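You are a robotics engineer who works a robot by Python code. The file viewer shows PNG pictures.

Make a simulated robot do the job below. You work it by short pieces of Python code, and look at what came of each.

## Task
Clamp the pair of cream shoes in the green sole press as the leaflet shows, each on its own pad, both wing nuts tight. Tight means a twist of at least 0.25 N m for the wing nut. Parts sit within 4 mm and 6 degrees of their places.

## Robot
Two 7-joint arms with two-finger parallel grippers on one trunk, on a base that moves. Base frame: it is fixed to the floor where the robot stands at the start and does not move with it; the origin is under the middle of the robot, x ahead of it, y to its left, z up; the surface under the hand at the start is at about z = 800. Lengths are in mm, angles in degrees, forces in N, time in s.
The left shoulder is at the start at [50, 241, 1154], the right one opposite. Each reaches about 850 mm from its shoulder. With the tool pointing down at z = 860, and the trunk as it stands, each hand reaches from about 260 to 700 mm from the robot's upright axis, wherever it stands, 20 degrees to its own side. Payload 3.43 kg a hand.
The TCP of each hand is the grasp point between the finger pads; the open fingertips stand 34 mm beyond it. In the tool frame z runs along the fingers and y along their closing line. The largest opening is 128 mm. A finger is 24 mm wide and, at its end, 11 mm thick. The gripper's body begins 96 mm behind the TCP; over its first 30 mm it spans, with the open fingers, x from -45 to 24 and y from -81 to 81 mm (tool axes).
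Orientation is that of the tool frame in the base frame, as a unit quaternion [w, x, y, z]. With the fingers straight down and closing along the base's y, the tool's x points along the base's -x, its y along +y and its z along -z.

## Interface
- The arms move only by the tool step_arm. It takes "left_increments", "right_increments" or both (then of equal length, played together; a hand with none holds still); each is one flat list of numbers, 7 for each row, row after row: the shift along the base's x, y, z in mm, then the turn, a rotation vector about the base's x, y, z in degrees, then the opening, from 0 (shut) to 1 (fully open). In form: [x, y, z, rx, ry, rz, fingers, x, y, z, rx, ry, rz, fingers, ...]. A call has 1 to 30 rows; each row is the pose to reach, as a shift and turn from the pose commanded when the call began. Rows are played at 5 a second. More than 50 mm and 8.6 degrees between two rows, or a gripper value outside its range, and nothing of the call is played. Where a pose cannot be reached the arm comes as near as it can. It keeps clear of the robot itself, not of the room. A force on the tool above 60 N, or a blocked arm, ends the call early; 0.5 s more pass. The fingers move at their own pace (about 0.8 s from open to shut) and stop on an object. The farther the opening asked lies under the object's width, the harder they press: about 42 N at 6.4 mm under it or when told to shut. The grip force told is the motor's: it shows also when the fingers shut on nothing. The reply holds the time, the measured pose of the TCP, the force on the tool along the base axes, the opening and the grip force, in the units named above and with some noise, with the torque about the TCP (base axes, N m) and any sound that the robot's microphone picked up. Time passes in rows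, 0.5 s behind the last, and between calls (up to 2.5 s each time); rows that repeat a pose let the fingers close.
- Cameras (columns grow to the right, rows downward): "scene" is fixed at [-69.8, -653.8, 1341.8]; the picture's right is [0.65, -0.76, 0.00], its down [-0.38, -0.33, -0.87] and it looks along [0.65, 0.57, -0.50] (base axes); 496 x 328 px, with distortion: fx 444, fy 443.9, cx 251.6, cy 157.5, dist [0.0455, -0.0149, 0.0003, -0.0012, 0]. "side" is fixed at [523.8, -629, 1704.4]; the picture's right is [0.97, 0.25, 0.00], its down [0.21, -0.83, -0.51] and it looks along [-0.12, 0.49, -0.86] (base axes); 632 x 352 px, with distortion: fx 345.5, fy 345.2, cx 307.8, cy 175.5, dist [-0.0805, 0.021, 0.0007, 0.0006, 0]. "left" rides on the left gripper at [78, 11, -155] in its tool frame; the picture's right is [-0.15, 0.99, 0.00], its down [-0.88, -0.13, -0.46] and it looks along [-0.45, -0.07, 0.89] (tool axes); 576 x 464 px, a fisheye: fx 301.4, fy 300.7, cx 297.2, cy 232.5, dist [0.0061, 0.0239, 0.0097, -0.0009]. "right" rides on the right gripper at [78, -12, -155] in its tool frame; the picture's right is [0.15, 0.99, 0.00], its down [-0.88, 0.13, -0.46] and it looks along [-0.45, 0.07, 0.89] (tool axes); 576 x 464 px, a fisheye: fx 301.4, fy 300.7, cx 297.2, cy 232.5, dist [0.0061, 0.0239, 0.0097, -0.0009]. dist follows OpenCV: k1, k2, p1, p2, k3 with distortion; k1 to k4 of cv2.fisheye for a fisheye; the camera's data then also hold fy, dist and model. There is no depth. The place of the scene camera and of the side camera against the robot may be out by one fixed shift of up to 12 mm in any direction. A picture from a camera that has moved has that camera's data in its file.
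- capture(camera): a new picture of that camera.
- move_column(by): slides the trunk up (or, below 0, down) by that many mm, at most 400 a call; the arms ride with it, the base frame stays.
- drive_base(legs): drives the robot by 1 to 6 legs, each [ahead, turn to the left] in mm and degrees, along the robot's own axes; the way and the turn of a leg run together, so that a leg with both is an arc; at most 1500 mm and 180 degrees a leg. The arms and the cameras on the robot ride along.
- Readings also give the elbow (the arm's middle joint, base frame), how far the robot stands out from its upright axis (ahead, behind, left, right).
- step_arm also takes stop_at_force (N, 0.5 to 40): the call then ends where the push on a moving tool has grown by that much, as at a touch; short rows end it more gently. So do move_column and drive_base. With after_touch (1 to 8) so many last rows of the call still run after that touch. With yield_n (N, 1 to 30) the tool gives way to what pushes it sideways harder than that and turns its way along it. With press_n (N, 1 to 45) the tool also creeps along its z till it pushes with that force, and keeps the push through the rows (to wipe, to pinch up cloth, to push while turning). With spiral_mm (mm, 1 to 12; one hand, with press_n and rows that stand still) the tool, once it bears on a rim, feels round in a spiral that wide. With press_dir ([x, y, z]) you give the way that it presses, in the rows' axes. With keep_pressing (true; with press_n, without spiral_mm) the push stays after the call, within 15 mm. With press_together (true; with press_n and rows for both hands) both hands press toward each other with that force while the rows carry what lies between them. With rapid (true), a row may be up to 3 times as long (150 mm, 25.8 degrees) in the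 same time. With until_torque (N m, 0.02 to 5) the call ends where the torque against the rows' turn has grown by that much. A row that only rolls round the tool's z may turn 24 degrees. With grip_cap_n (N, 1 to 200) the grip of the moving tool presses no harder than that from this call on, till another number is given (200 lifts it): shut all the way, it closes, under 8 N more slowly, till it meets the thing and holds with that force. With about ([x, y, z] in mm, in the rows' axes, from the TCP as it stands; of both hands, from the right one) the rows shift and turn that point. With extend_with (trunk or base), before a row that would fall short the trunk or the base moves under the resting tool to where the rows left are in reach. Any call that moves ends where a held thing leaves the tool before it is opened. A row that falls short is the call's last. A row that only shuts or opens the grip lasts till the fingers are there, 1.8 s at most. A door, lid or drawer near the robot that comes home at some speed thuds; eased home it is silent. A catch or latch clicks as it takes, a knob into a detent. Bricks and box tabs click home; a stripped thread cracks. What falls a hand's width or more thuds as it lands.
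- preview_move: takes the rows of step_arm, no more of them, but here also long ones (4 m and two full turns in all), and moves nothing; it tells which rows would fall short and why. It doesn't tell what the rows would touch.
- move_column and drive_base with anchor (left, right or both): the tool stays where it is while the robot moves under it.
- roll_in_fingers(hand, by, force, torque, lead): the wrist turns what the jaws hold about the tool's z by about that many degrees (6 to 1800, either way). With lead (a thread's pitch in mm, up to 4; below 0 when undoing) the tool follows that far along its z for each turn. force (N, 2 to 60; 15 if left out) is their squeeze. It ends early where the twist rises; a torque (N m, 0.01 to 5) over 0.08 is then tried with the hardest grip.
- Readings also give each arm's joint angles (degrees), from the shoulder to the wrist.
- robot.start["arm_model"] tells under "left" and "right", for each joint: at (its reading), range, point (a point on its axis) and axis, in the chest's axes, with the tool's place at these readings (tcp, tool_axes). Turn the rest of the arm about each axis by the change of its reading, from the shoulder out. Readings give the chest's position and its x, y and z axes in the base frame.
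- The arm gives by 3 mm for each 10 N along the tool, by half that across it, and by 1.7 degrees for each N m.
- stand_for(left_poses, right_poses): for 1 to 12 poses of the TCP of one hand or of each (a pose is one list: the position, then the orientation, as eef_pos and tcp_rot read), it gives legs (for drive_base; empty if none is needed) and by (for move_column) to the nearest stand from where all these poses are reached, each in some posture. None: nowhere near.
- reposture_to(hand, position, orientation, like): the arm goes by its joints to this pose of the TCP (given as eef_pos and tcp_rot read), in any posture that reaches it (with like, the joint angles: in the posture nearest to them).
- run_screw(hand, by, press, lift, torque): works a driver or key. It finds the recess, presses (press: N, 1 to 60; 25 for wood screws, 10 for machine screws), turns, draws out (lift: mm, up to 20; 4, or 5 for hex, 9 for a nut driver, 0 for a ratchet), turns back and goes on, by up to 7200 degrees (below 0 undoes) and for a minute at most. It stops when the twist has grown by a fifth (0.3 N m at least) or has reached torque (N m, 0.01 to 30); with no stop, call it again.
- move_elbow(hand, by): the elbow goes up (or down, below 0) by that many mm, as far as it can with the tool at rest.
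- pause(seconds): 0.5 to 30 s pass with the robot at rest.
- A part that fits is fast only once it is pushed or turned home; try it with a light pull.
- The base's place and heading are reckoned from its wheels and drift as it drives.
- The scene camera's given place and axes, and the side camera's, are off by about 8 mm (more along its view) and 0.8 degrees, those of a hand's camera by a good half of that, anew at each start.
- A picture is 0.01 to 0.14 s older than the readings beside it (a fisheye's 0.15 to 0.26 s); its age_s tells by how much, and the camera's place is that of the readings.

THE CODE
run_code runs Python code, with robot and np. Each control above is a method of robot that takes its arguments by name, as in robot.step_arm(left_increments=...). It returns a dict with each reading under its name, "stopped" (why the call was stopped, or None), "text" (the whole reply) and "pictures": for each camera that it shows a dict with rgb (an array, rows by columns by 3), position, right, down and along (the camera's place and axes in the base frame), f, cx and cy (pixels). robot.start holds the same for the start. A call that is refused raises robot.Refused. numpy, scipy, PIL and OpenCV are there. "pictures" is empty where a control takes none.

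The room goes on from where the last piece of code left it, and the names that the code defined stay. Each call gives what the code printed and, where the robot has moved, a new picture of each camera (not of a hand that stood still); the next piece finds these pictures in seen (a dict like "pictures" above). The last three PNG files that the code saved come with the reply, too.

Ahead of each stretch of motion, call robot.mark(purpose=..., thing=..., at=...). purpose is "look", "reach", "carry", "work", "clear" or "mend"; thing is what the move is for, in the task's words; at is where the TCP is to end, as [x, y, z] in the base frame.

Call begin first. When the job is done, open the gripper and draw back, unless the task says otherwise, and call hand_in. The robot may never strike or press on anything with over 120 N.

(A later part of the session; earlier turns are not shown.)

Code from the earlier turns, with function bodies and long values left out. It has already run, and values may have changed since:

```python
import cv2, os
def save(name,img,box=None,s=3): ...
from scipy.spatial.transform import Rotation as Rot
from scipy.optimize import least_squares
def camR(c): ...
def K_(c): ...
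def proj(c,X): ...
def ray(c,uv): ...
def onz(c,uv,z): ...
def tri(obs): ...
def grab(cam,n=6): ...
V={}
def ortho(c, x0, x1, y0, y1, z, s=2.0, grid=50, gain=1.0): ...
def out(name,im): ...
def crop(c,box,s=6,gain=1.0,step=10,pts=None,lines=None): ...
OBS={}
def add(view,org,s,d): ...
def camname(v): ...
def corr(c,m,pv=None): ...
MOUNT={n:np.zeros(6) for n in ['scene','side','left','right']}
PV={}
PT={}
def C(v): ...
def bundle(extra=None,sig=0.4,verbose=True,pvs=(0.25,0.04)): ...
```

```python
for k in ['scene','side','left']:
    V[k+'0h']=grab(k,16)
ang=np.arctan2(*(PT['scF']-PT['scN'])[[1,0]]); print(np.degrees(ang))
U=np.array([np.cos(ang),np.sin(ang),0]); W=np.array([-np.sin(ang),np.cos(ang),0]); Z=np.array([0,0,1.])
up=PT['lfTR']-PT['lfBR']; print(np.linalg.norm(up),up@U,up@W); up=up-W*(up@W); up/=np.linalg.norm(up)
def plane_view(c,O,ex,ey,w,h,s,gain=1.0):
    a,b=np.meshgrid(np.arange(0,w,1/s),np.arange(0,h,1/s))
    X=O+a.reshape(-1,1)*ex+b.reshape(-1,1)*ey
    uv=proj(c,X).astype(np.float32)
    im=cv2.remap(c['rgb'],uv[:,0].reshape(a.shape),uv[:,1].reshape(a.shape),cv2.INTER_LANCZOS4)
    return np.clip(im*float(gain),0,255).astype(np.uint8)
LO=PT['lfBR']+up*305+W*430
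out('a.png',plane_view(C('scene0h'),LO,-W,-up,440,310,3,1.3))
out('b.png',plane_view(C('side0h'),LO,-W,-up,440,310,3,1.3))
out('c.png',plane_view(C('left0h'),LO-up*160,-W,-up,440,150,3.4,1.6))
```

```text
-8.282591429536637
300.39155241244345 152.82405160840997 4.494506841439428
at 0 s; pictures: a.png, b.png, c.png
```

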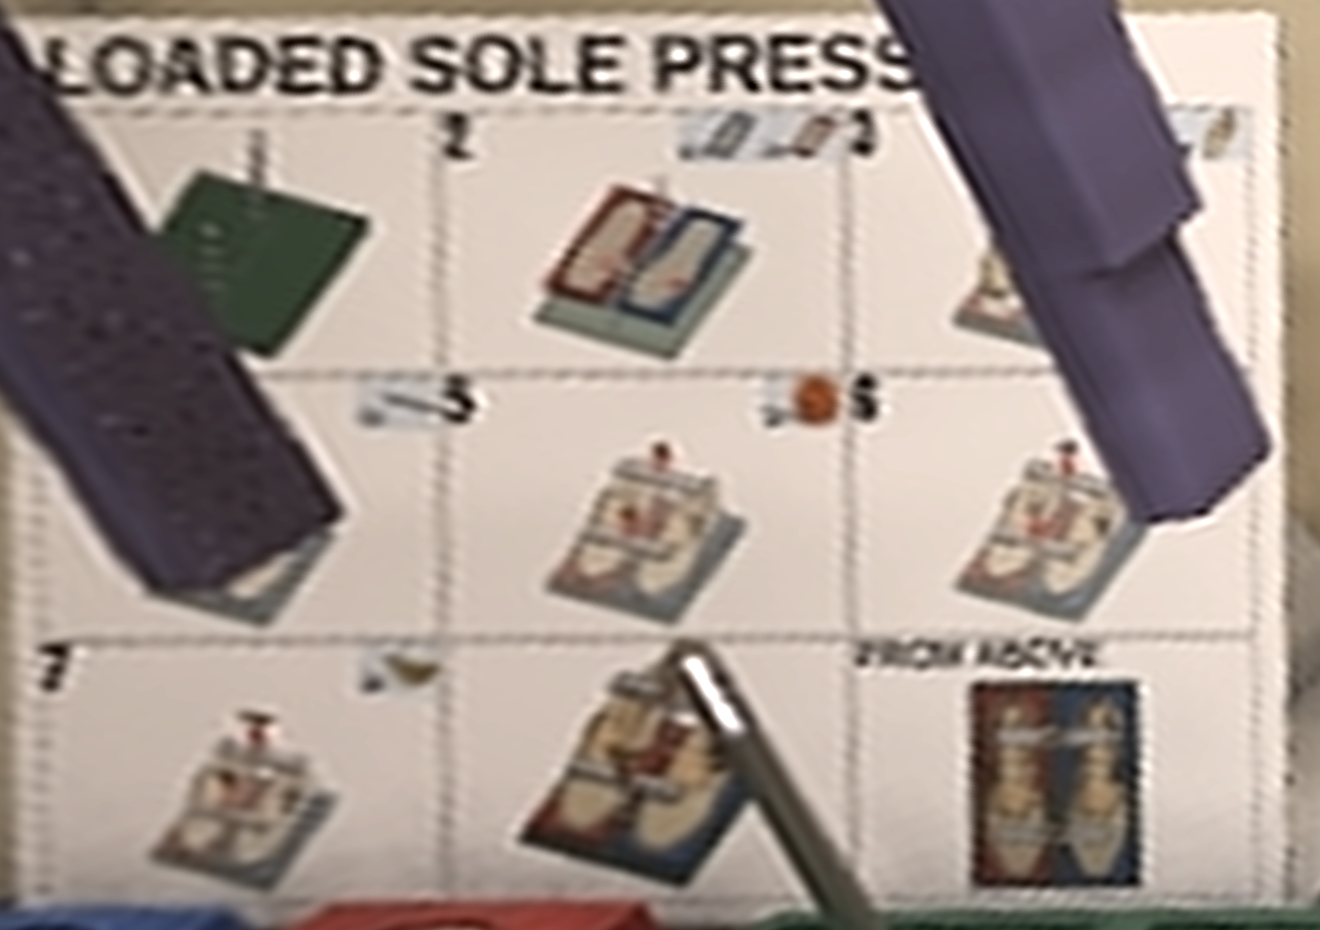

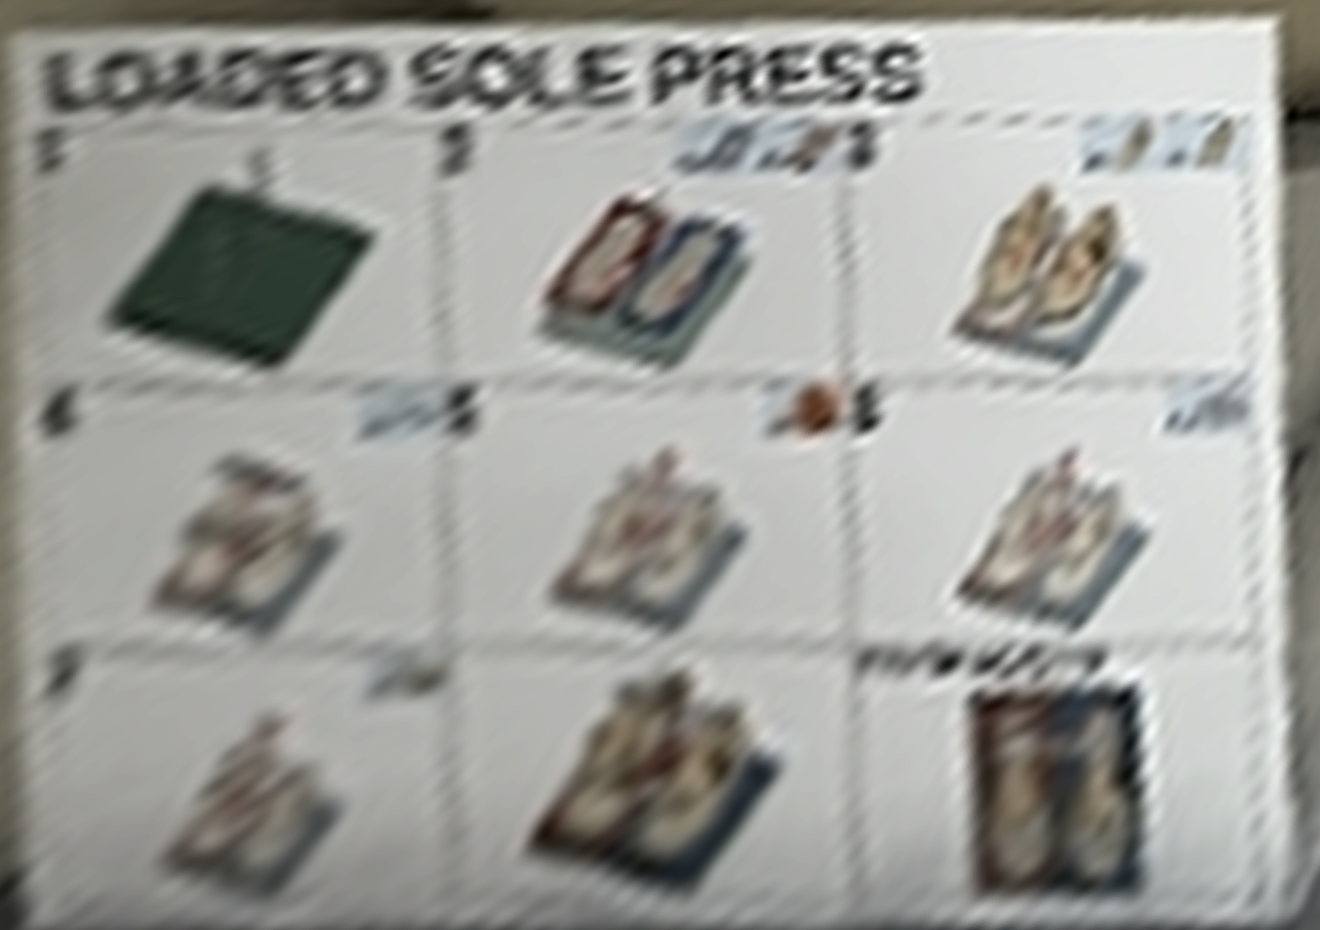

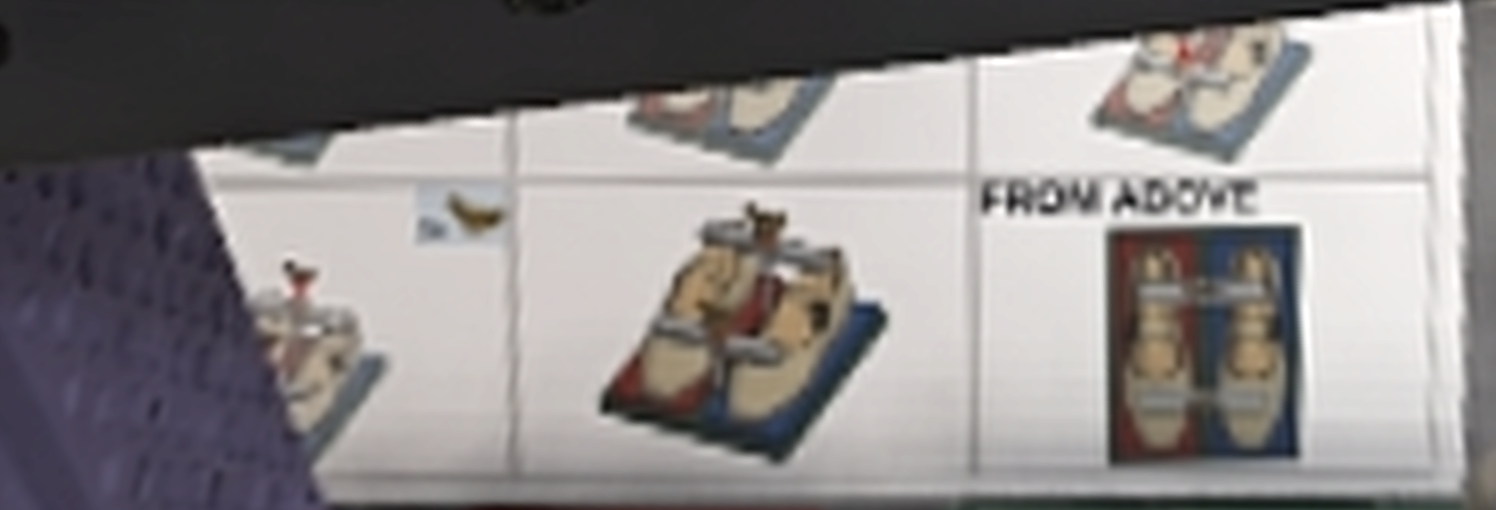

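```python
O=PT['scM'].copy(); O[2]=0
def T(X): 
    X=np.array(X,float); return np.stack([(X-O)@U,(X-O)@W,X[...,2]],-1)
def B(u,w,z): return O+u*U+w*W+z*Z
for k,p in PT.items(): print(k,np.round(T(p),1))
def top(c,u0,u1,w0,w1,z,s=2.0,gain=1.0,grid=50,pts=None,lines=None):
    im=plane_view(c,B(u1,w1,z),-W,-U,w1-w0,u1-u0,s,gain)
    if grid:
        for x in np.arange(np.ceil(u0/grid)*grid,u1,grid):
            v=int(round((u1-x)*s)); cv2.line(im,(0,v),(12,v),(255,255,0),1); cv2.putText(im,'%d'%x,(14,v+4),0,0.4,(255,255,0),1)
            for y in np.arange(np.ceil(w0/grid)*grid,w1,grid):
                cv2.drawMarker(im,(int(round((w1-y)*s)),v),(255,255,0),cv2.MARKER_CROSS,3,1)
        for y in np.arange(np.ceil(w0/grid)*grid,w1,grid):
            u=int(round((w1-y)*s)); cv2.line(im,(u,0),(u,12),(255,255,0),1); cv2.putText(im,'%d'%y,(u-12,24),0,0.4,(255,255,0),1)
    if pts is not None:
        for p in np.atleast_2d(pts): cv2.circle(im,(int(round((w1-p[1])*s*16)),int(round((u1-p[0])*s*16))),24,(255,0,255),-1,cv2.LINE_AA,4)
    if lines is not None:
        for l in lines:
            l=np.array(l); q=np.round(np.c_[w1-l[:,1],u1-l[:,0]]*s*16).astype(np.int32); cv2.polylines(im,[q],False,(0,255,255),1,cv2.LINE_AA,4)
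    return im
out('a.png',top(C('side0h'),-300,600,-600,600,800,1.2,1.4))
out('b.png',top(C('scene0h'),-300,600,-600,600,800,1.2,1.4))
out('c.png',crop(V['side0h'],(0,0,632,352),2.2,1.5,50))
```

```text
scN [-124.6    0.1  818.2]
scM [  0.    0.  819.1]
scF [125.5   0.1 818.1]
tipN [-68.6   1.1 933.7]
tipF [ 69.4   1.5 975. ]
baseN [-69.4   0.8 818.3]
baseF [ 68.8   0.5 818.8]
lfTR [ 313.2  -27.9 1062.7]
lfBR [160.4 -32.4 804.2]
pNL [-145.3  119.1  817.7]
pNR [-145.2 -119.1  816. ]
pFR [ 149.  -116.5  815.6]
pFL [146.  120.5 818.7]
ring1 [ -82.6 -207.6  892.7]
ring2 [ -73.  -326.5  893.3]
or1 [211.3 -99.2 823.1]
or2 [ 211.2 -149.4  823.8]
wa1 [ 211.1 -199.8  822.5]
wa2 [ 211.2 -249.9  822.3]
nu1 [ 208.9 -320.6  818.4]
nu2 [ 212.8 -360.3  818. ]
bh1 [ 270.2 -229.3  821.3]
bh2 [ 316.3 -207.8  821.7]
stNL [182.7 -64.9 803.1]
stNR [ 182.9 -394.2  803.7]
stFR [ 242.3 -394.   803.9]
rNL [-135.8  251.5  826.5]
rNR [-134.8  151.7  826.3]
rFR [140.7 152.4 828.4]
rFL [140.3 252.2 828.5]
bNL [-139.4  378.8  827.8]
bNR [-138.5  277.3  829. ]
bFR [137.  281.8 826.7]
bFL [137.1 383.1 826.1]
stFL [241.2 -64.6 803.7]
tNR [-172.  -408.2  799.6]
at 0 s; pictures: a.png, b.png, c.png
```

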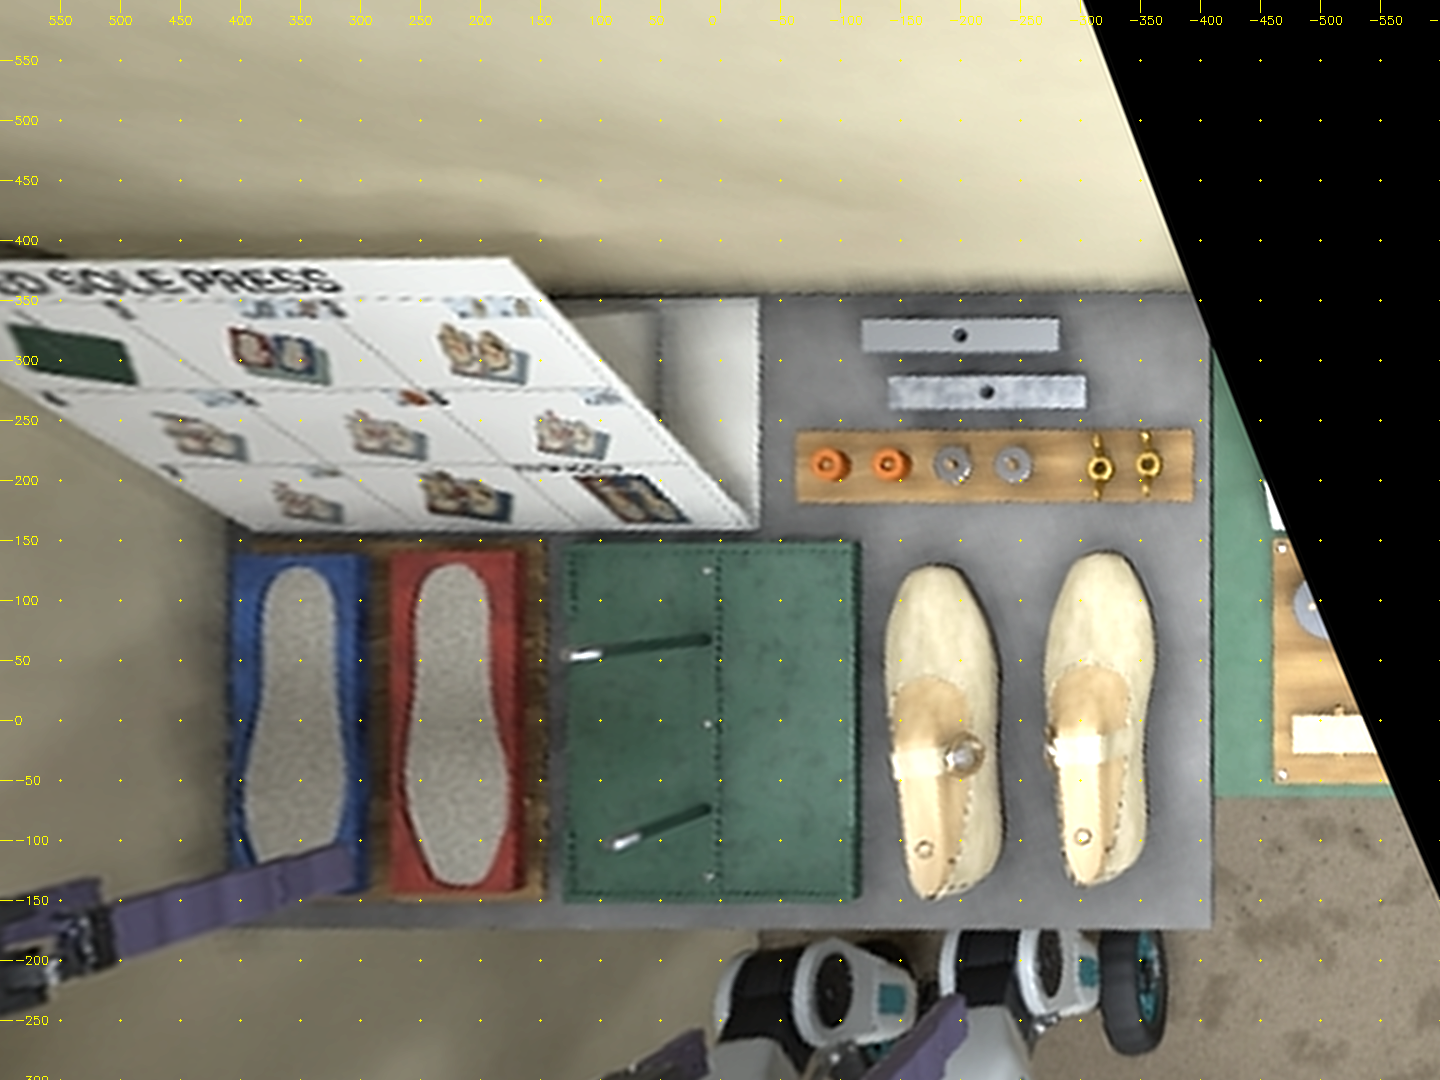

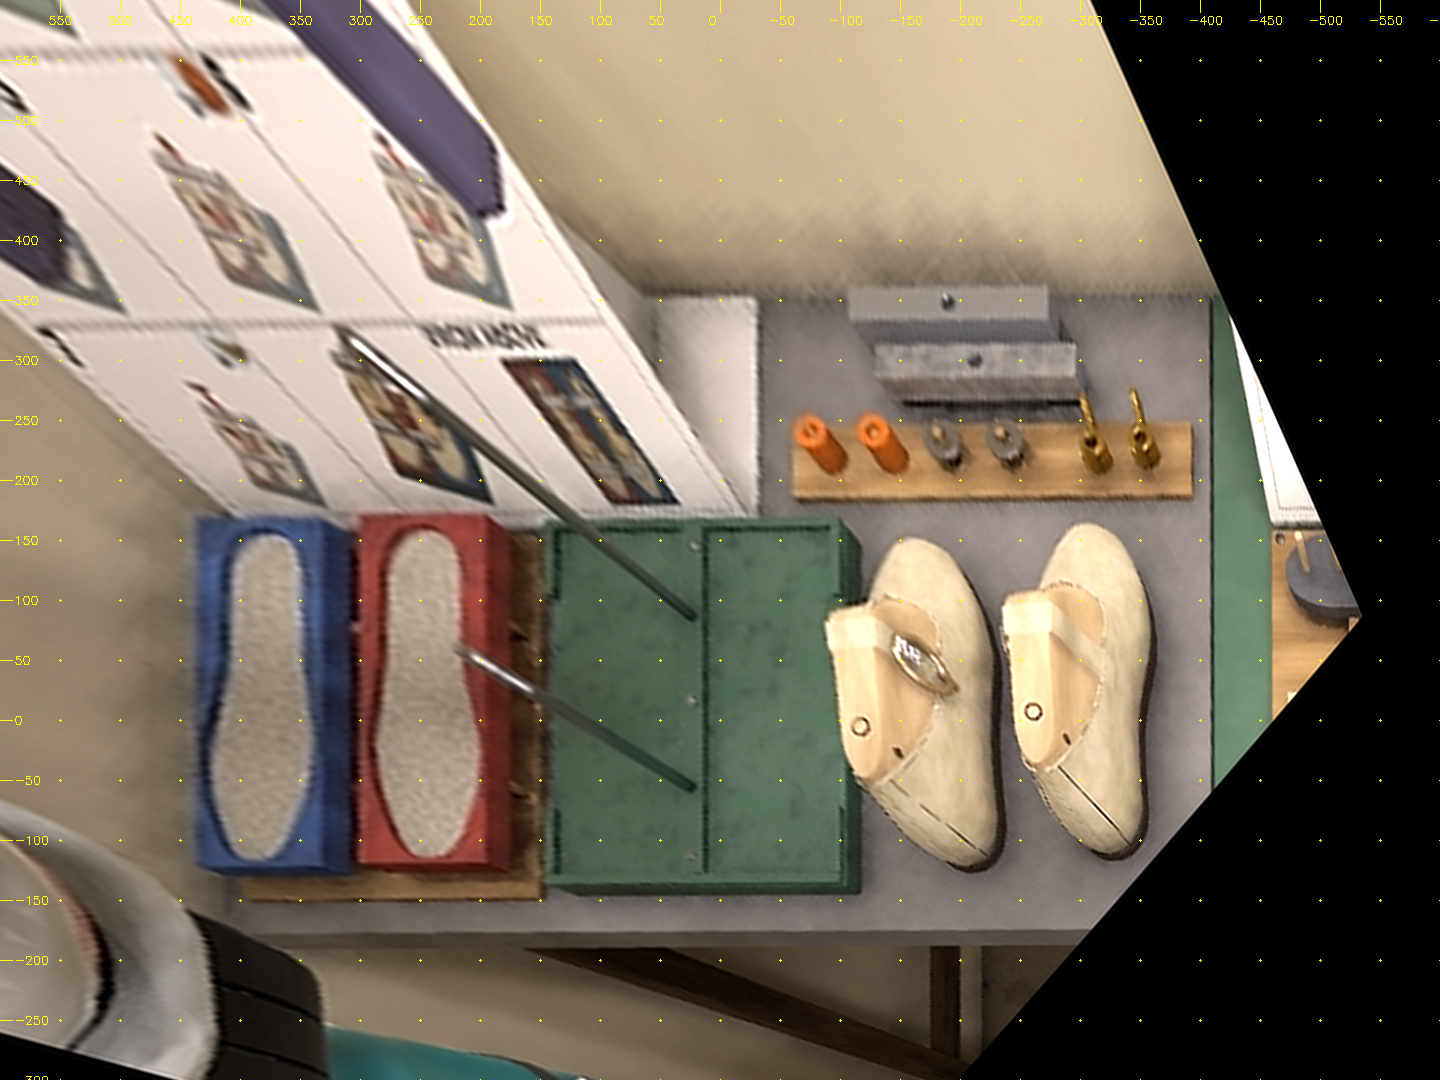

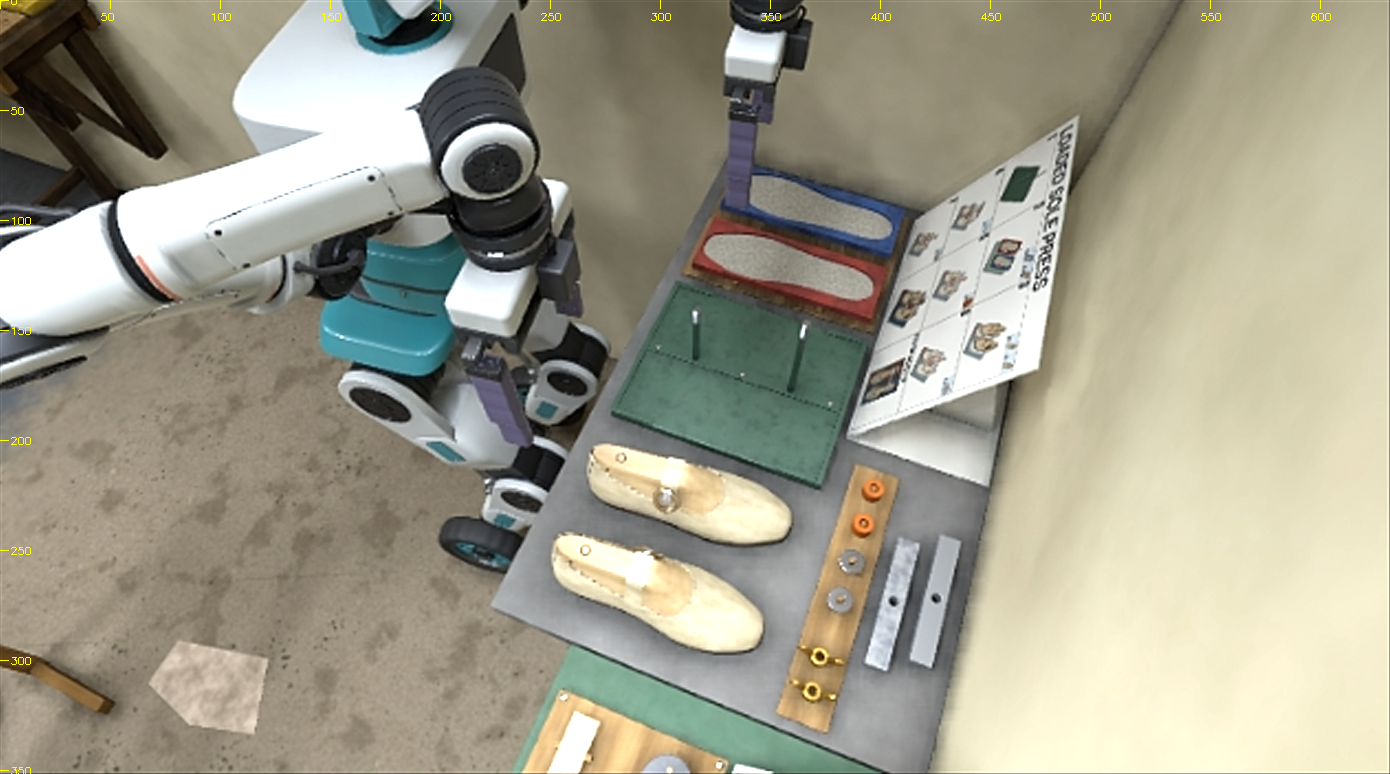

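```python
out('a.png',crop(V['left0h'],(320,0,520,130),6,1.6))
out('b.png',crop(V['side0h'],(420,0,560,240),5,1.6))
out('c.png',crop(V['scene0h'],(90,200,260,328),6,2.6))
print(T(onz(C('left0h'),[(374,5),(373,50)],0)))
print(T(onz(C('right0'),[(448,130),(438.5,153)],0)))
for uv in [(535,0),(487,88)]:
    for z in (900,1100,1300): print(uv,T(onz(C('side0h'),[uv],z)))
for z in (1000,1050,1100,1150): print(T(onz(C('scene0h'),[(223.3,5)],z)))
```

```text
[[-497.87676938  419.79283113    0.        ]
 [-298.37110602  418.68794999    0.        ]]
[[-270.0278562   414.32730892    0.        ]
 [-151.63414648  414.0975982     0.        ]]
(535, 0) [[ 495.43549885 1031.91531622  900.        ]]
(535, 0) [[ 405.75089035  645.10993909 1100.        ]]
(535, 0) [[ 316.06628186  258.30456197 1300.        ]]
(487, 88) [[361.91592697 430.14131227 900.        ]]
(487, 88) [[ 305.21199438  191.98016099 1100.        ]]
(487, 88) [[ 248.5080618  -46.1809903 1300.       ]]
[[ 547.82536026  671.55540006 1000.        ]]
[[ 396.25748561  472.6778553  1050.        ]]
[[ 244.68961096  273.80031053 1100.        ]]
[[  93.12173631   74.92276576 1150.        ]]
at 0 s; pictures: a.png, b.png, c.png
```

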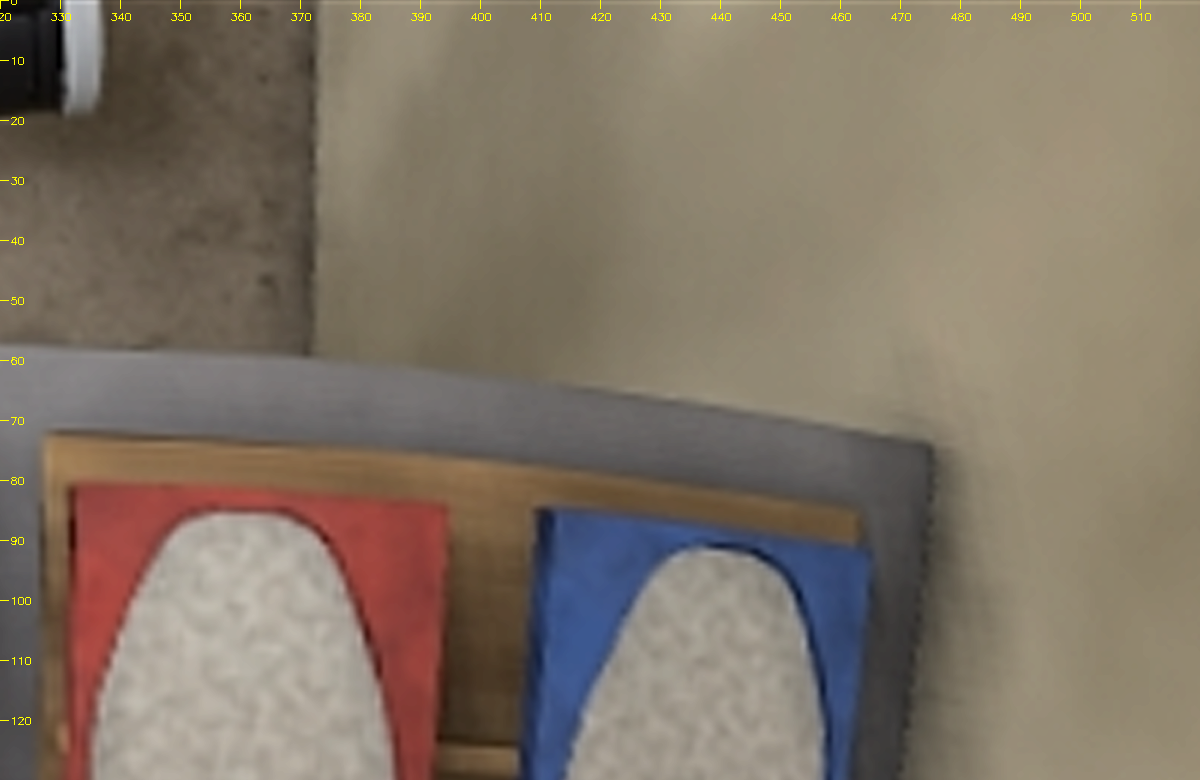

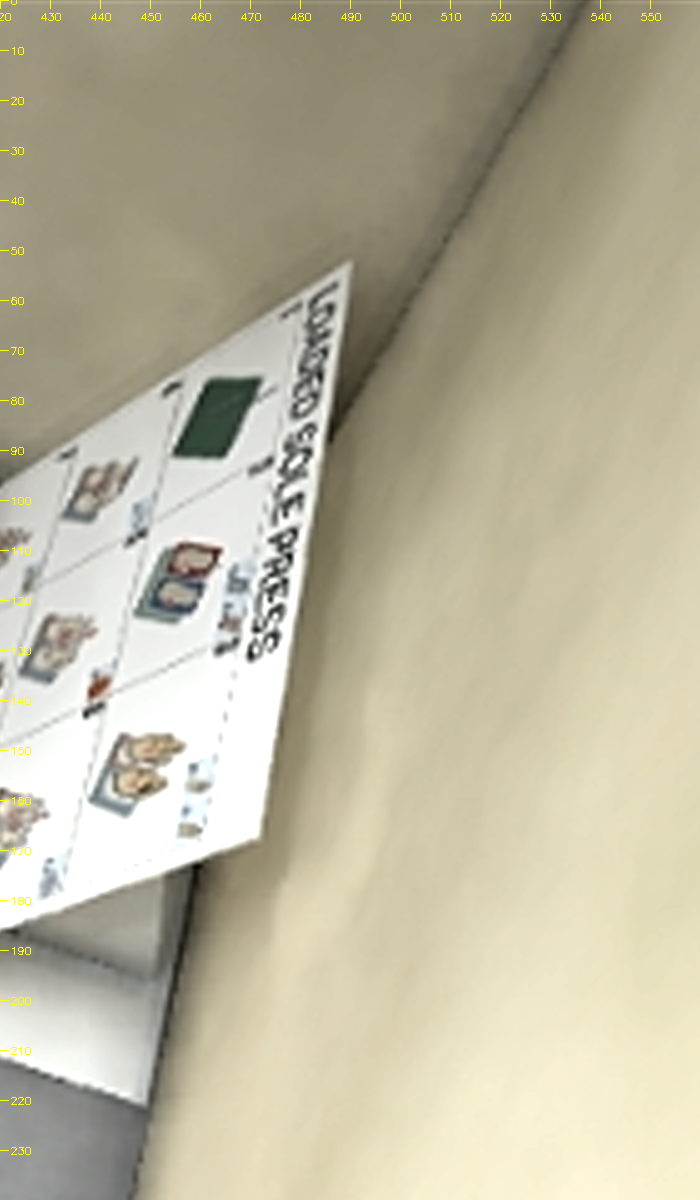

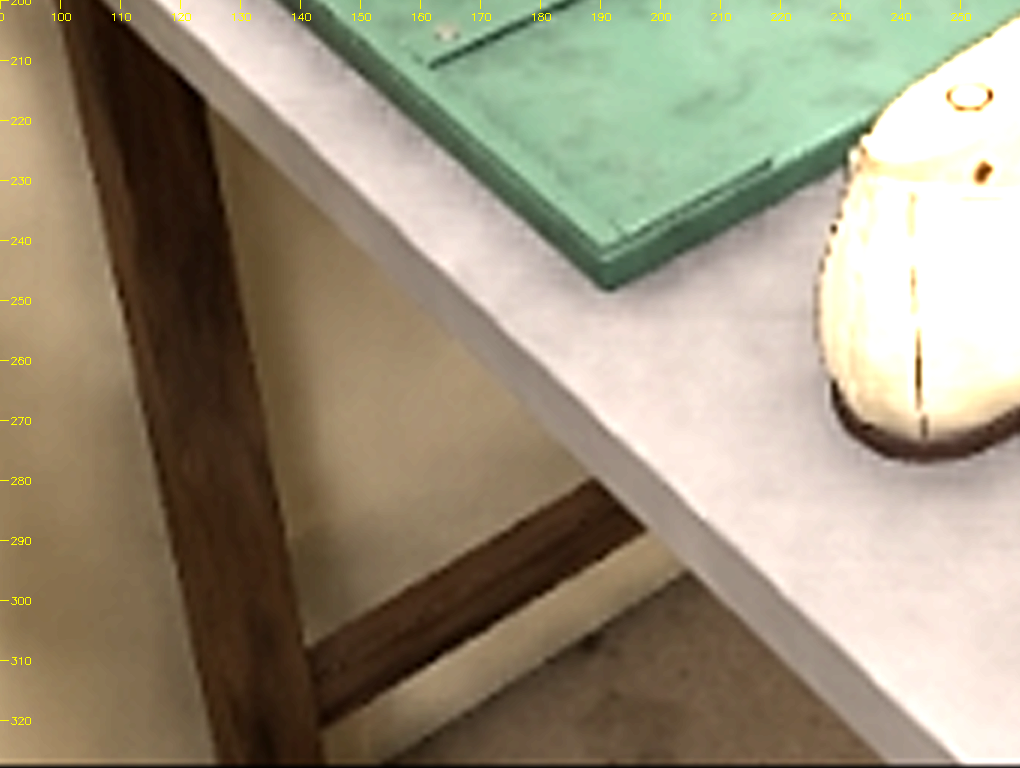

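```python
AM=robot.start['arm_model']
def rotm(a,deg):
    a=np.array(a,float); a=a/np.linalg.norm(a); t=np.radians(deg); Kx=np.array([[0,-a[2],a[1]],[a[2],0,-a[0]],[-a[1],a[0],0]])
    return np.eye(3)+np.sin(t)*Kx+(1-np.cos(t))*Kx@Kx
def fk(h,q,chest=(-0.6,0.6,1154.3),head=0):
    m=AM[h]; R=rotm([0,0,1],head); t=np.array(chest,float); pts=[]; axs=[]
    for i in range(7):
        p=np.array(m['point'][i]); a=np.array(m['axis'][i])
        pts.append(R@p+t); axs.append(R@a)
        Ri=rotm(a,q[i]-m['at'][i]); t=R@(p-Ri@p)+t; R=R@Ri
    return R@np.array(m['tcp'])+t, R@np.array(m['tool_axes']).T, np.array(pts), np.array(axs)
def ik(h,p,R,q0,chest=(-0.6,0.6,1154.3),head=0,it=60,elb=None):
    q=np.array(q0,float); lo,hi=np.array(AM[h]['range']).T
    for k in range(it):
        x,Rx,pts,axs=fk(h,q,chest,head)
        e=np.r_[p-x,200*Rot.from_matrix(R@Rx.T).as_rotvec()]
        if np.linalg.norm(e)<0.05: break
        J=np.r_[np.cross(axs,x-pts).T,200*axs.T]
        n=np.linalg.norm(e); e2=e*min(1,60/n)
        free=np.ones(7,bool)
        for _ in range(3):
            Jf=J*free; dq=np.degrees(Jf.T@np.linalg.solve(Jf@Jf.T+25*np.eye(6),e2))
            bad=((q+dq<lo)|(q+dq>hi))&free
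            if not bad.any(): break
            free&=~bad
        q=np.clip(q+dq,lo,hi)
    return q,np.linalg.norm(e)
RD=np.array([[-1,0,0],[0,1,0],[0,0,-1.]])
A0=np.degrees(ang)
def Rz(d): return rotm([0,0,1],d)
def Rtool(yaw): return Rz(A0+yaw)@RD    # yaw relative to table
def q2R(q): return Rot.from_quat([q[1],q[2],q[3],q[0]]).as_matrix()
def R2q(R): x=Rot.from_matrix(R).as_quat(); return [x[3],x[0],x[1],x[2]]
S=robot.start
print(fk('left',S['left_joint angles'])[0],fk('right',S['right_joint angles'])[0])
p0=np.array(S['left_eef_pos']); R0=q2R(S['left_tcp_rot'])
for tgt in [B(0,202,855),B(0,330,855)]:
    d=tgt-p0; rv=np.degrees(Rot.from_matrix(Rtool(0)@R0.T).as_rotvec())
    r=robot.preview_move(left_increments=list(d)+list(rv)+[1]); print(r)
rng=np.random.default_rng(0)
def sols(h,p,R,chest=(-0.6,0.6,1154.3),head=0,n=80):
    lo,hi=np.array(AM[h]['range']).T; L=[]
    for i in range(n):
        q,e=ik(h,p,R,rng.uniform(lo,hi),chest,head)
        if e<0.5: L.append((q,fk(h,q,chest,head)[2]))
    return L
L=sols('left',B(0,330,855),Rtool(0),n=150)
for q,pts in sorted(L,key=lambda a:T(a[1][3])[1])[:25]: print(np.round(q),np.round(T(pts[3])))
```

```text
[ 439.87997308   19.43055576 1150.16177293] [ 316.2695968  -304.95157039 1161.54727673]
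{'stopped': None, 'text': 'every row is in reach', 'every row is in reach': '', 'pictures': {}}
{'stopped': None, 'text': 'every row is in reach', 'every row is in reach': '', 'pictures': {}}
[  48.   28.  -34.   86.   47. -114.   22.] [-264.  421.  981.]
[  49.   29.  -36.   86.   49. -113.   23.] [-265.  426.  986.]
[ 116.   28. -146.   86.  -57.   53. -153.] [-227.  427. 1263.]
[  49.   29.  -36.   86.   50. -113.   23.] [-265.  427.  986.]
[  50.   29.  -36.   86.   50. -113.   23.] [-265.  427.  987.]
[ 115.   29. -144.   86.  -59.   54. -152.] [-228.  432. 1258.]
[ 115.   29. -144.   86.  121.  -54.   28.] [-228.  432. 1258.]
[  51.   31.  -40.   86.   53. -111.   25.] [-265.  435.  995.]
[  51.   31.  -40.   86. -127.  111. -155.] [-265.  436.  995.]
[  51.   31.  -40.   86.   53. -111.   25.] [-265.  436.  996.]
[  53.   32.  -42.   86. -125.  109. -154.] [-265.  442. 1002.]
[ 113.   31. -140.   86.  -64.   57. -150.] [-231.  442. 1247.]
[  53.   32.  -43.   86. -124.  109. -154.] [-265.  442. 1003.]
[ 113.   32. -139.   86.  -64.   57. -150.] [-232.  444. 1245.]
[ 112.   32. -138.   86.  -65.   58. -150.] [-232.  445. 1244.]
[  54.   34.  -46.   86.   58. -108.   27.] [-265.  448. 1011.]
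[  56.   35.  -48.   86.   60. -106.   28.] [-264.  452. 1016.]
[  56.   35.  -49.   86. -120.  106. -151.] [-264.  454. 1019.]
[  57.   36.  -51.   86.   62. -105.   29.] [-264.  457. 1023.]
[ 108.   36. -130.   86.  108.  -63.   33.] [-237.  459. 1222.]
[  59.   37.  -53.   86.   63. -104.   30.] [-264.  460. 1030.]
[ 107.   36. -129.   86.  -73.   64. -147.] [-238.  462. 1219.]
[ 106.   36. -127.   86.  107.  -64.   33.] [-239.  463. 1216.]
[  60.   38.  -56.   86. -115.  102. -149.] [-264.  465. 1038.]
[  61.   38.  -57.   86. -114.  101. -149.] [-263.  466. 1041.]
at 0 s; pictures: scene, side
```

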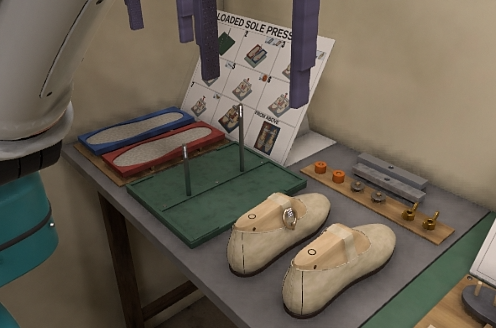

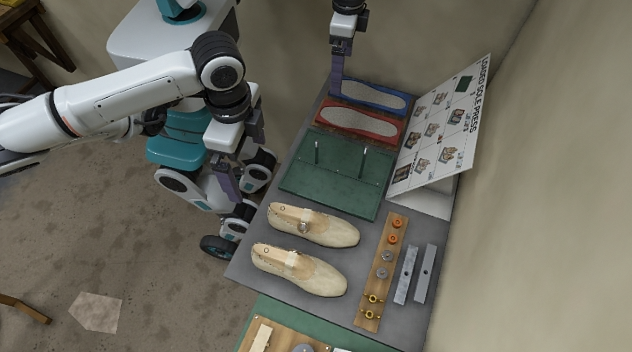

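```python
out('a.png',crop(V['right0'],(300,0,576,160),5,1.3))
out('b.png',crop(V['side0h'],(90,0,330,300),4.5,1.4))
out('c.png',crop(V['left0h'],(100,0,400,100),4.5,1.8))
```

```text
at 0 s; pictures: a.png, b.png, c.png
```

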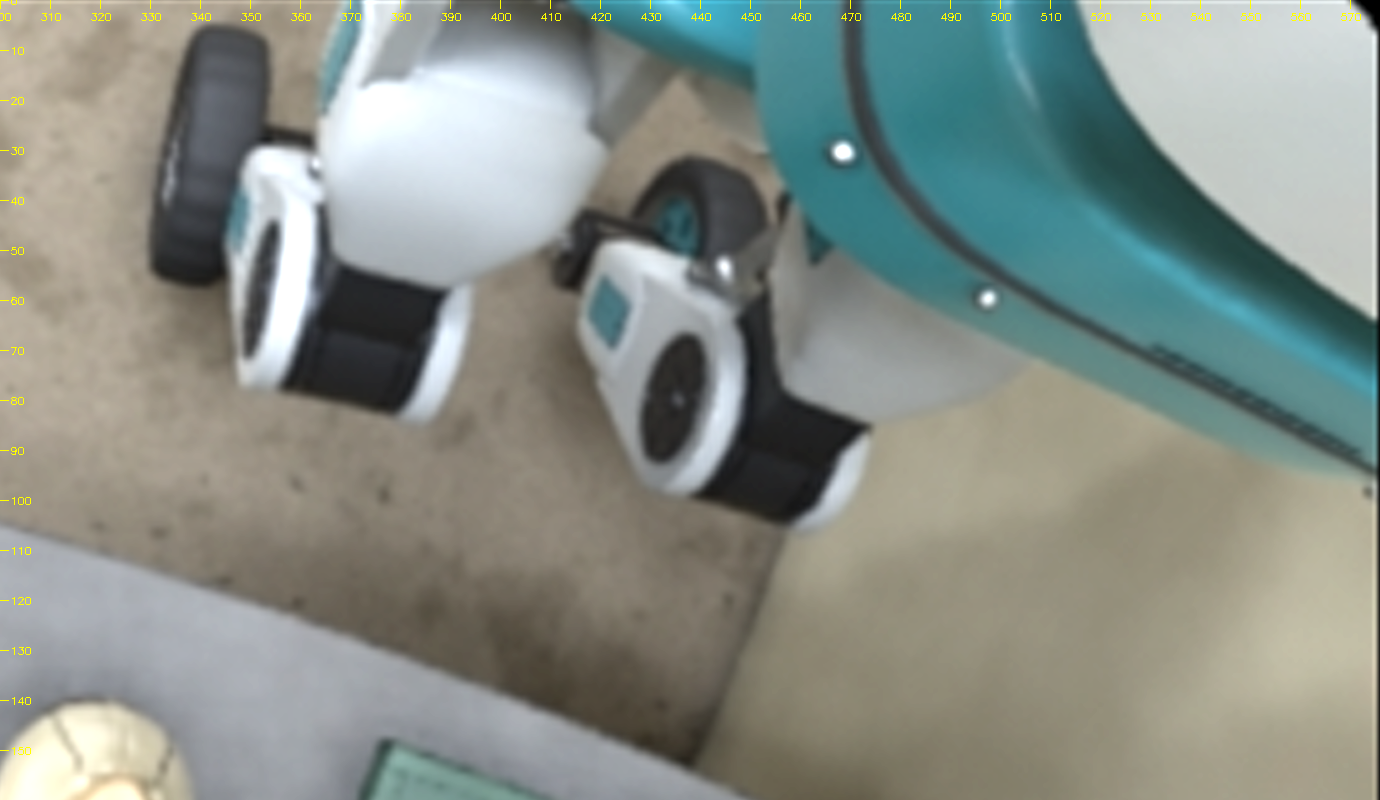

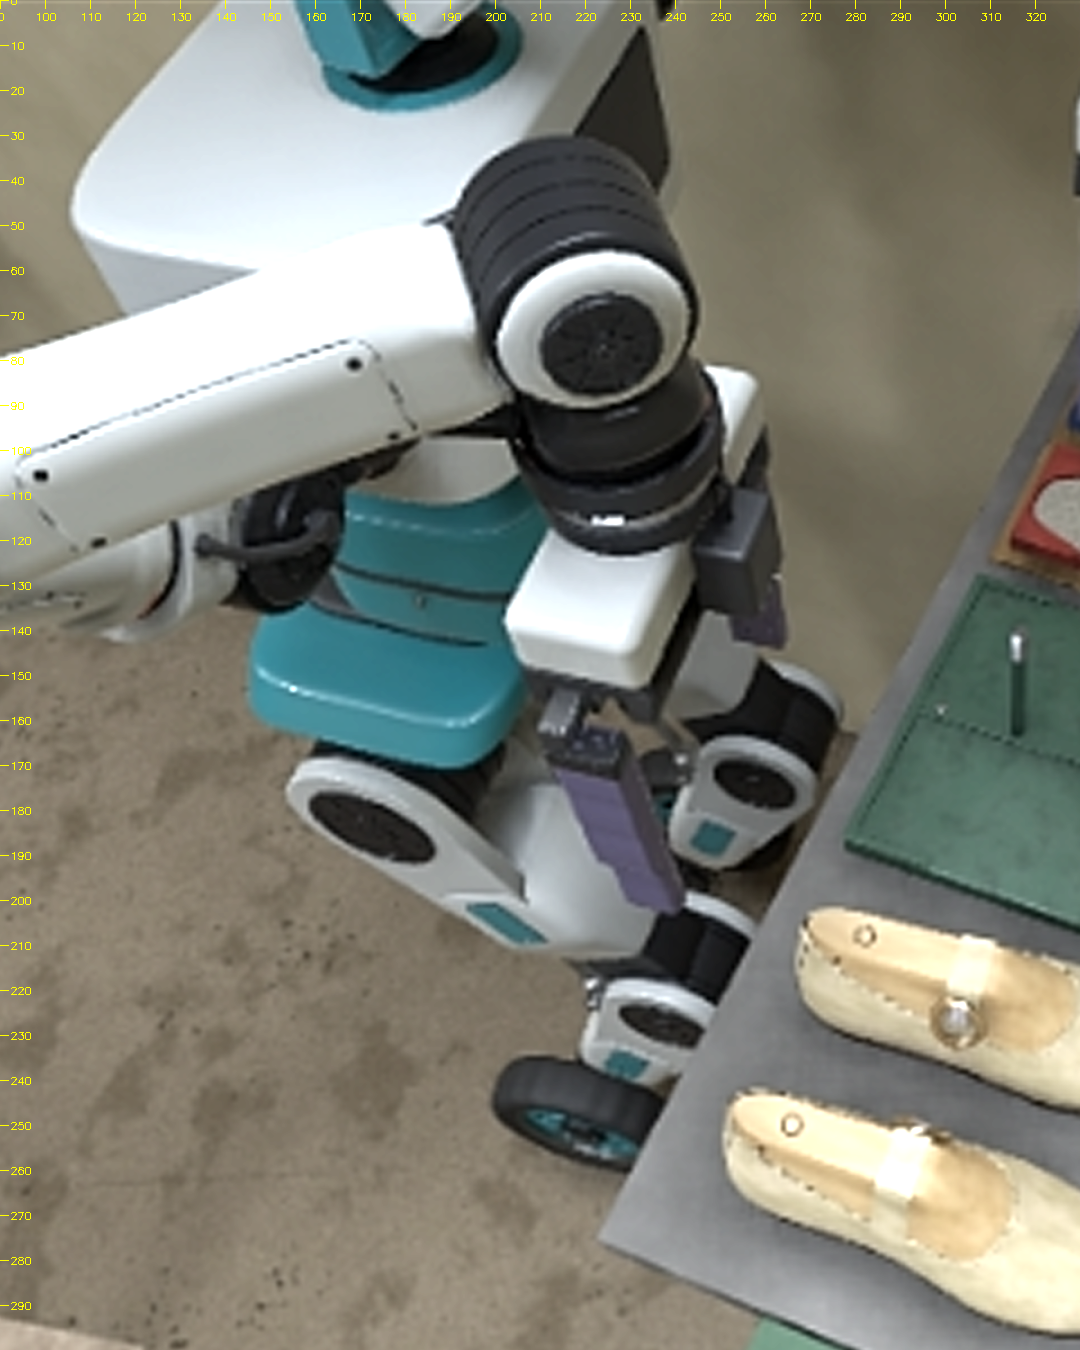

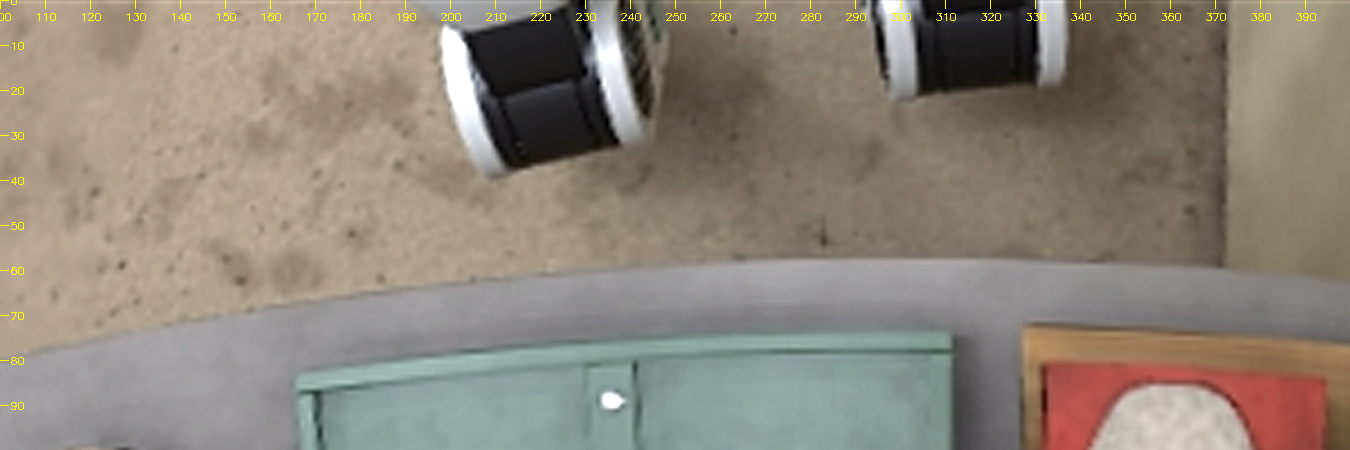

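```python
print('robot in table frame',T([0,0,0]))
print('knee R',tri([(C('right0'),(357,77.5)),(C('left0h'),(210,38))]))
print('stool leg',T(onz(C('side0h'),[(48,320)],0)),'other table leg',T(onz(C('side0h'),[(72,68),(40,95)],0)))
print('table leg',T(onz(C('scene0h'),[(112,215)],700)),T(onz(C('scene0h'),[(112,215)],650)))
def stand(u0,w0,phi,zc=1154.3):
    return B(u0,w0,zc),A0+phi
Lw=dict(blue=(0,330,1088),blueUp=(0,300,1200),red=(0,202,1088),over=(0,0,1266),pb=(0,-60,1086),pbUp=(0,-60,1266))
Rw=dict(s1=(-10,-190,1086),s2=(-10,-312,1086),sr=(10,60,1100),srUp=(10,60,1270),bar1=(262,-229,1078),bar2=(250,-208,1066),bar2up=(260,-208,1150),far=(69,0,1270),near=(-69,0,1150),nut=(212,-360,1078),spr=(211,-99,1078))
for st in [(-430,-130,15),(-430,-160,20),(-440,-130,22),(-450,-120,26),(-450,-100,30),(-465,-80,32),(-410,-170,12),(-477,11,35)]:
    ch,hd=stand(*st); R=Rz(hd)
    sl=T(ch+R@[50,241,0]); sr=T(ch+R@[50,-241,0])
    L=sols('left',B(0,330,852),Rtool(0),ch,hd,n=40); ws=[T(p[3])[1] for q,p in L]
    print(st,'elbow w',np.round([min(ws),max(ws)]) if ws else None)
    print('   L',{k:int(np.linalg.norm(sl-v)) for k,v in Lw.items()})
    print('   R',{k:int(np.linalg.norm(sr-v)) for k,v in Rw.items()})
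print(robot.stand_for(left_poses=[list(B(0,330,852))+R2q(Rtool(0))],right_poses=[list(B(270,-229,842))+R2q(Rtool(90)),list(B(69,0,1030))+R2q(Rtool(0))]))
```

```text
robot in table frame [-477.30043109   10.84446605    0.        ]
knee R (array([ 174.41075445, -174.86018344,  453.60741233]), [[-0.5, 0.9], [0.1, -1.0]])
stool leg [[-1130.62602855  -829.61382409     0.        ]] other table leg [[-2268.25033049   604.23484572     0.        ]
 [-2298.92909504   301.33498869     0.        ]]
table leg [[-158.28486729  198.02034167  700.        ]] [[-135.1540377   264.38374657  650.        ]]
(-430, -130, 15) elbow w [ 89. 386.]
   L {'blue': 497, 'blueUp': 482, 'red': 457, 'over': 472, 'pb': 482, 'pbUp': 490}
   R {'s1': 354, 's2': 319, 'sr': 528, 'srUp': 538, 'bar1': 598, 'bar2': 593, 'bar2up': 596, 'far': 535, 'near': 430, 'nut': 536, 'spr': 591}
(-430, -160, 20) elbow w [ 84. 343.]
   L {'blue': 530, 'blueUp': 515, 'red': 484, 'over': 485, 'pb': 491, 'pbUp': 499}
   R {'s1': 348, 's2': 303, 'sr': 532, 'srUp': 542, 'bar1': 584, 'bar2': 580, 'bar2up': 583, 'far': 535, 'near': 435, 'nut': 518, 'spr': 583}
(-440, -130, 22) elbow w [119. 359.]
   L {'blue': 534, 'blueUp': 521, 'red': 496, 'over': 509, 'pb': 518, 'pbUp': 525}
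   R {'s1': 334, 's2': 302, 'sr': 506, 'srUp': 517, 'bar1': 580, 'bar2': 574, 'bar2up': 577, 'far': 513, 'near': 408, 'nut': 521, 'spr': 570}
(-450, -120, 26) elbow w [141. 343.]
   L {'blue': 556, 'blueUp': 543, 'red': 521, 'over': 536, 'pb': 545, 'pbUp': 552}
   R {'s1': 322, 's2': 297, 'sr': 488, 'srUp': 499, 'bar1': 573, 'bar2': 566, 'bar2up': 569, 'far': 498, 'near': 390, 'nut': 519, 'spr': 559}
(-450, -100, 30) elbow w [170. 341.]
   L {'blue': 566, 'blueUp': 554, 'red': 535, 'over': 555, 'pb': 565, 'pbUp': 572}
   R {'s1': 299, 's2': 285, 'sr': 456, 'srUp': 468, 'bar1': 556, 'bar2': 548, 'bar2up': 551, 'far': 469, 'near': 357, 'nut': 509, 'spr': 535}
(-465, -80, 32) elbow w [197. 330.]
   L {'blue': 582, 'blueUp': 571, 'red': 556, 'over': 581, 'pb': 593, 'pbUp': 599}
   R {'s1': 300, 's2': 297, 'sr': 443, 'srUp': 455, 'bar1': 562, 'bar2': 554, 'bar2up': 557, 'far': 460, 'near': 342, 'nut': 522, 'spr': 535}
(-410, -170, 12) elbow w [ 49. 364.]
   L {'blue': 487, 'blueUp': 470, 'red': 435, 'over': 432, 'pb': 438, 'pbUp': 447}
   R {'s1': 370, 's2': 319, 'sr': 559, 'srUp': 568, 'bar1': 601, 'bar2': 597, 'bar2up': 600, 'far': 560, 'near': 463, 'nut': 529, 'spr': 605}
(-477, 11, 35) elbow w [282. 371.]
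   L {'blue': 585, 'blueUp': 579, 'red': 579, 'over': 631, 'pb': 650, 'pbUp': 656}
   R {'s1': 297, 's2': 333, 'sr': 380, 'srUp': 394, 'bar1': 569, 'bar2': 557, 'bar2up': 560, 'far': 415, 'near': 277, 'nut': 553, 'spr': 517}
{'stopped': None, 'text': 'legs: [[150.0, 0.0]]\nby: 0.0', 'legs': [[150.0, 0.0]], 'by': 0.0, 'pictures': {}}
at 0 s; pictures: scene, side
```

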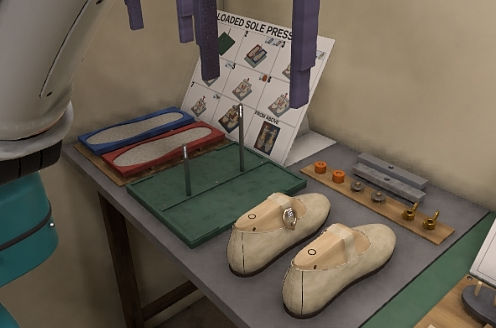

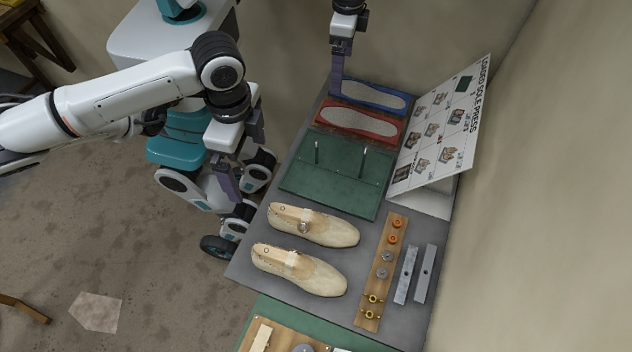

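```python
ST={}
def upd(r,show=True):
    for k,v in r.items():
        if k not in('pictures',): ST[k]=v
    if show: print(r['text'])
    return r
upd(robot.start,False)
robot.mark(purpose='reach',thing='the pads',at=[float(x) for x in B(-70,120,1150)])
r=upd(robot.drive_base(legs=[[0,-85],[118,0],[0,105]]))
```

```text
clock: 9.4
left_eef_pos: [413.4, 52.0, 1150.0]
left_tcp_rot: [0.0, -0.18, 0.984, -0.001]
left_force: [-0.1, 0.3, 0.5]
left_moment: [0.04, 0.0, -0.01]
left_gripper_width: 128.0
left_gripper_force: 0.1
left_joint angles: [114.9, 10.8, -81.4, 75.9, 111.6, -107.9, 70.6]
left_elbow: [217.3, 259.1, 1285.0]
right_eef_pos: [410.8, -296.8, 1161.0]
right_tcp_rot: [0.0, -0.179, 0.984, 0.0]
right_force: [-0.3, 0.3, -0.6]
right_moment: [0.01, -0.01, 0.01]
right_gripper_width: 127.8
right_gripper_force: 0.0
right_joint angles: [-0.2, 130.4, 28.3, 113.9, -42.3, 93.8, -143.8]
right_elbow: [237.4, -537.0, 1360.5]
trunk travel left (down, up): [-325.0, 76.0]
robot x, y, heading: [7.3, -120.6, 20.6]
stands out: [485.0, 280.0, 344.0, 546.0]
chest position: [6.8, -121.2, 1153.9]
chest axes: [[0.9363, 0.3513, 0.0], [-0.3513, 0.9363, 0.0001], [0.0, -0.0001, 1.0]]
at 9 s; pictures: scene, right, left, side
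```

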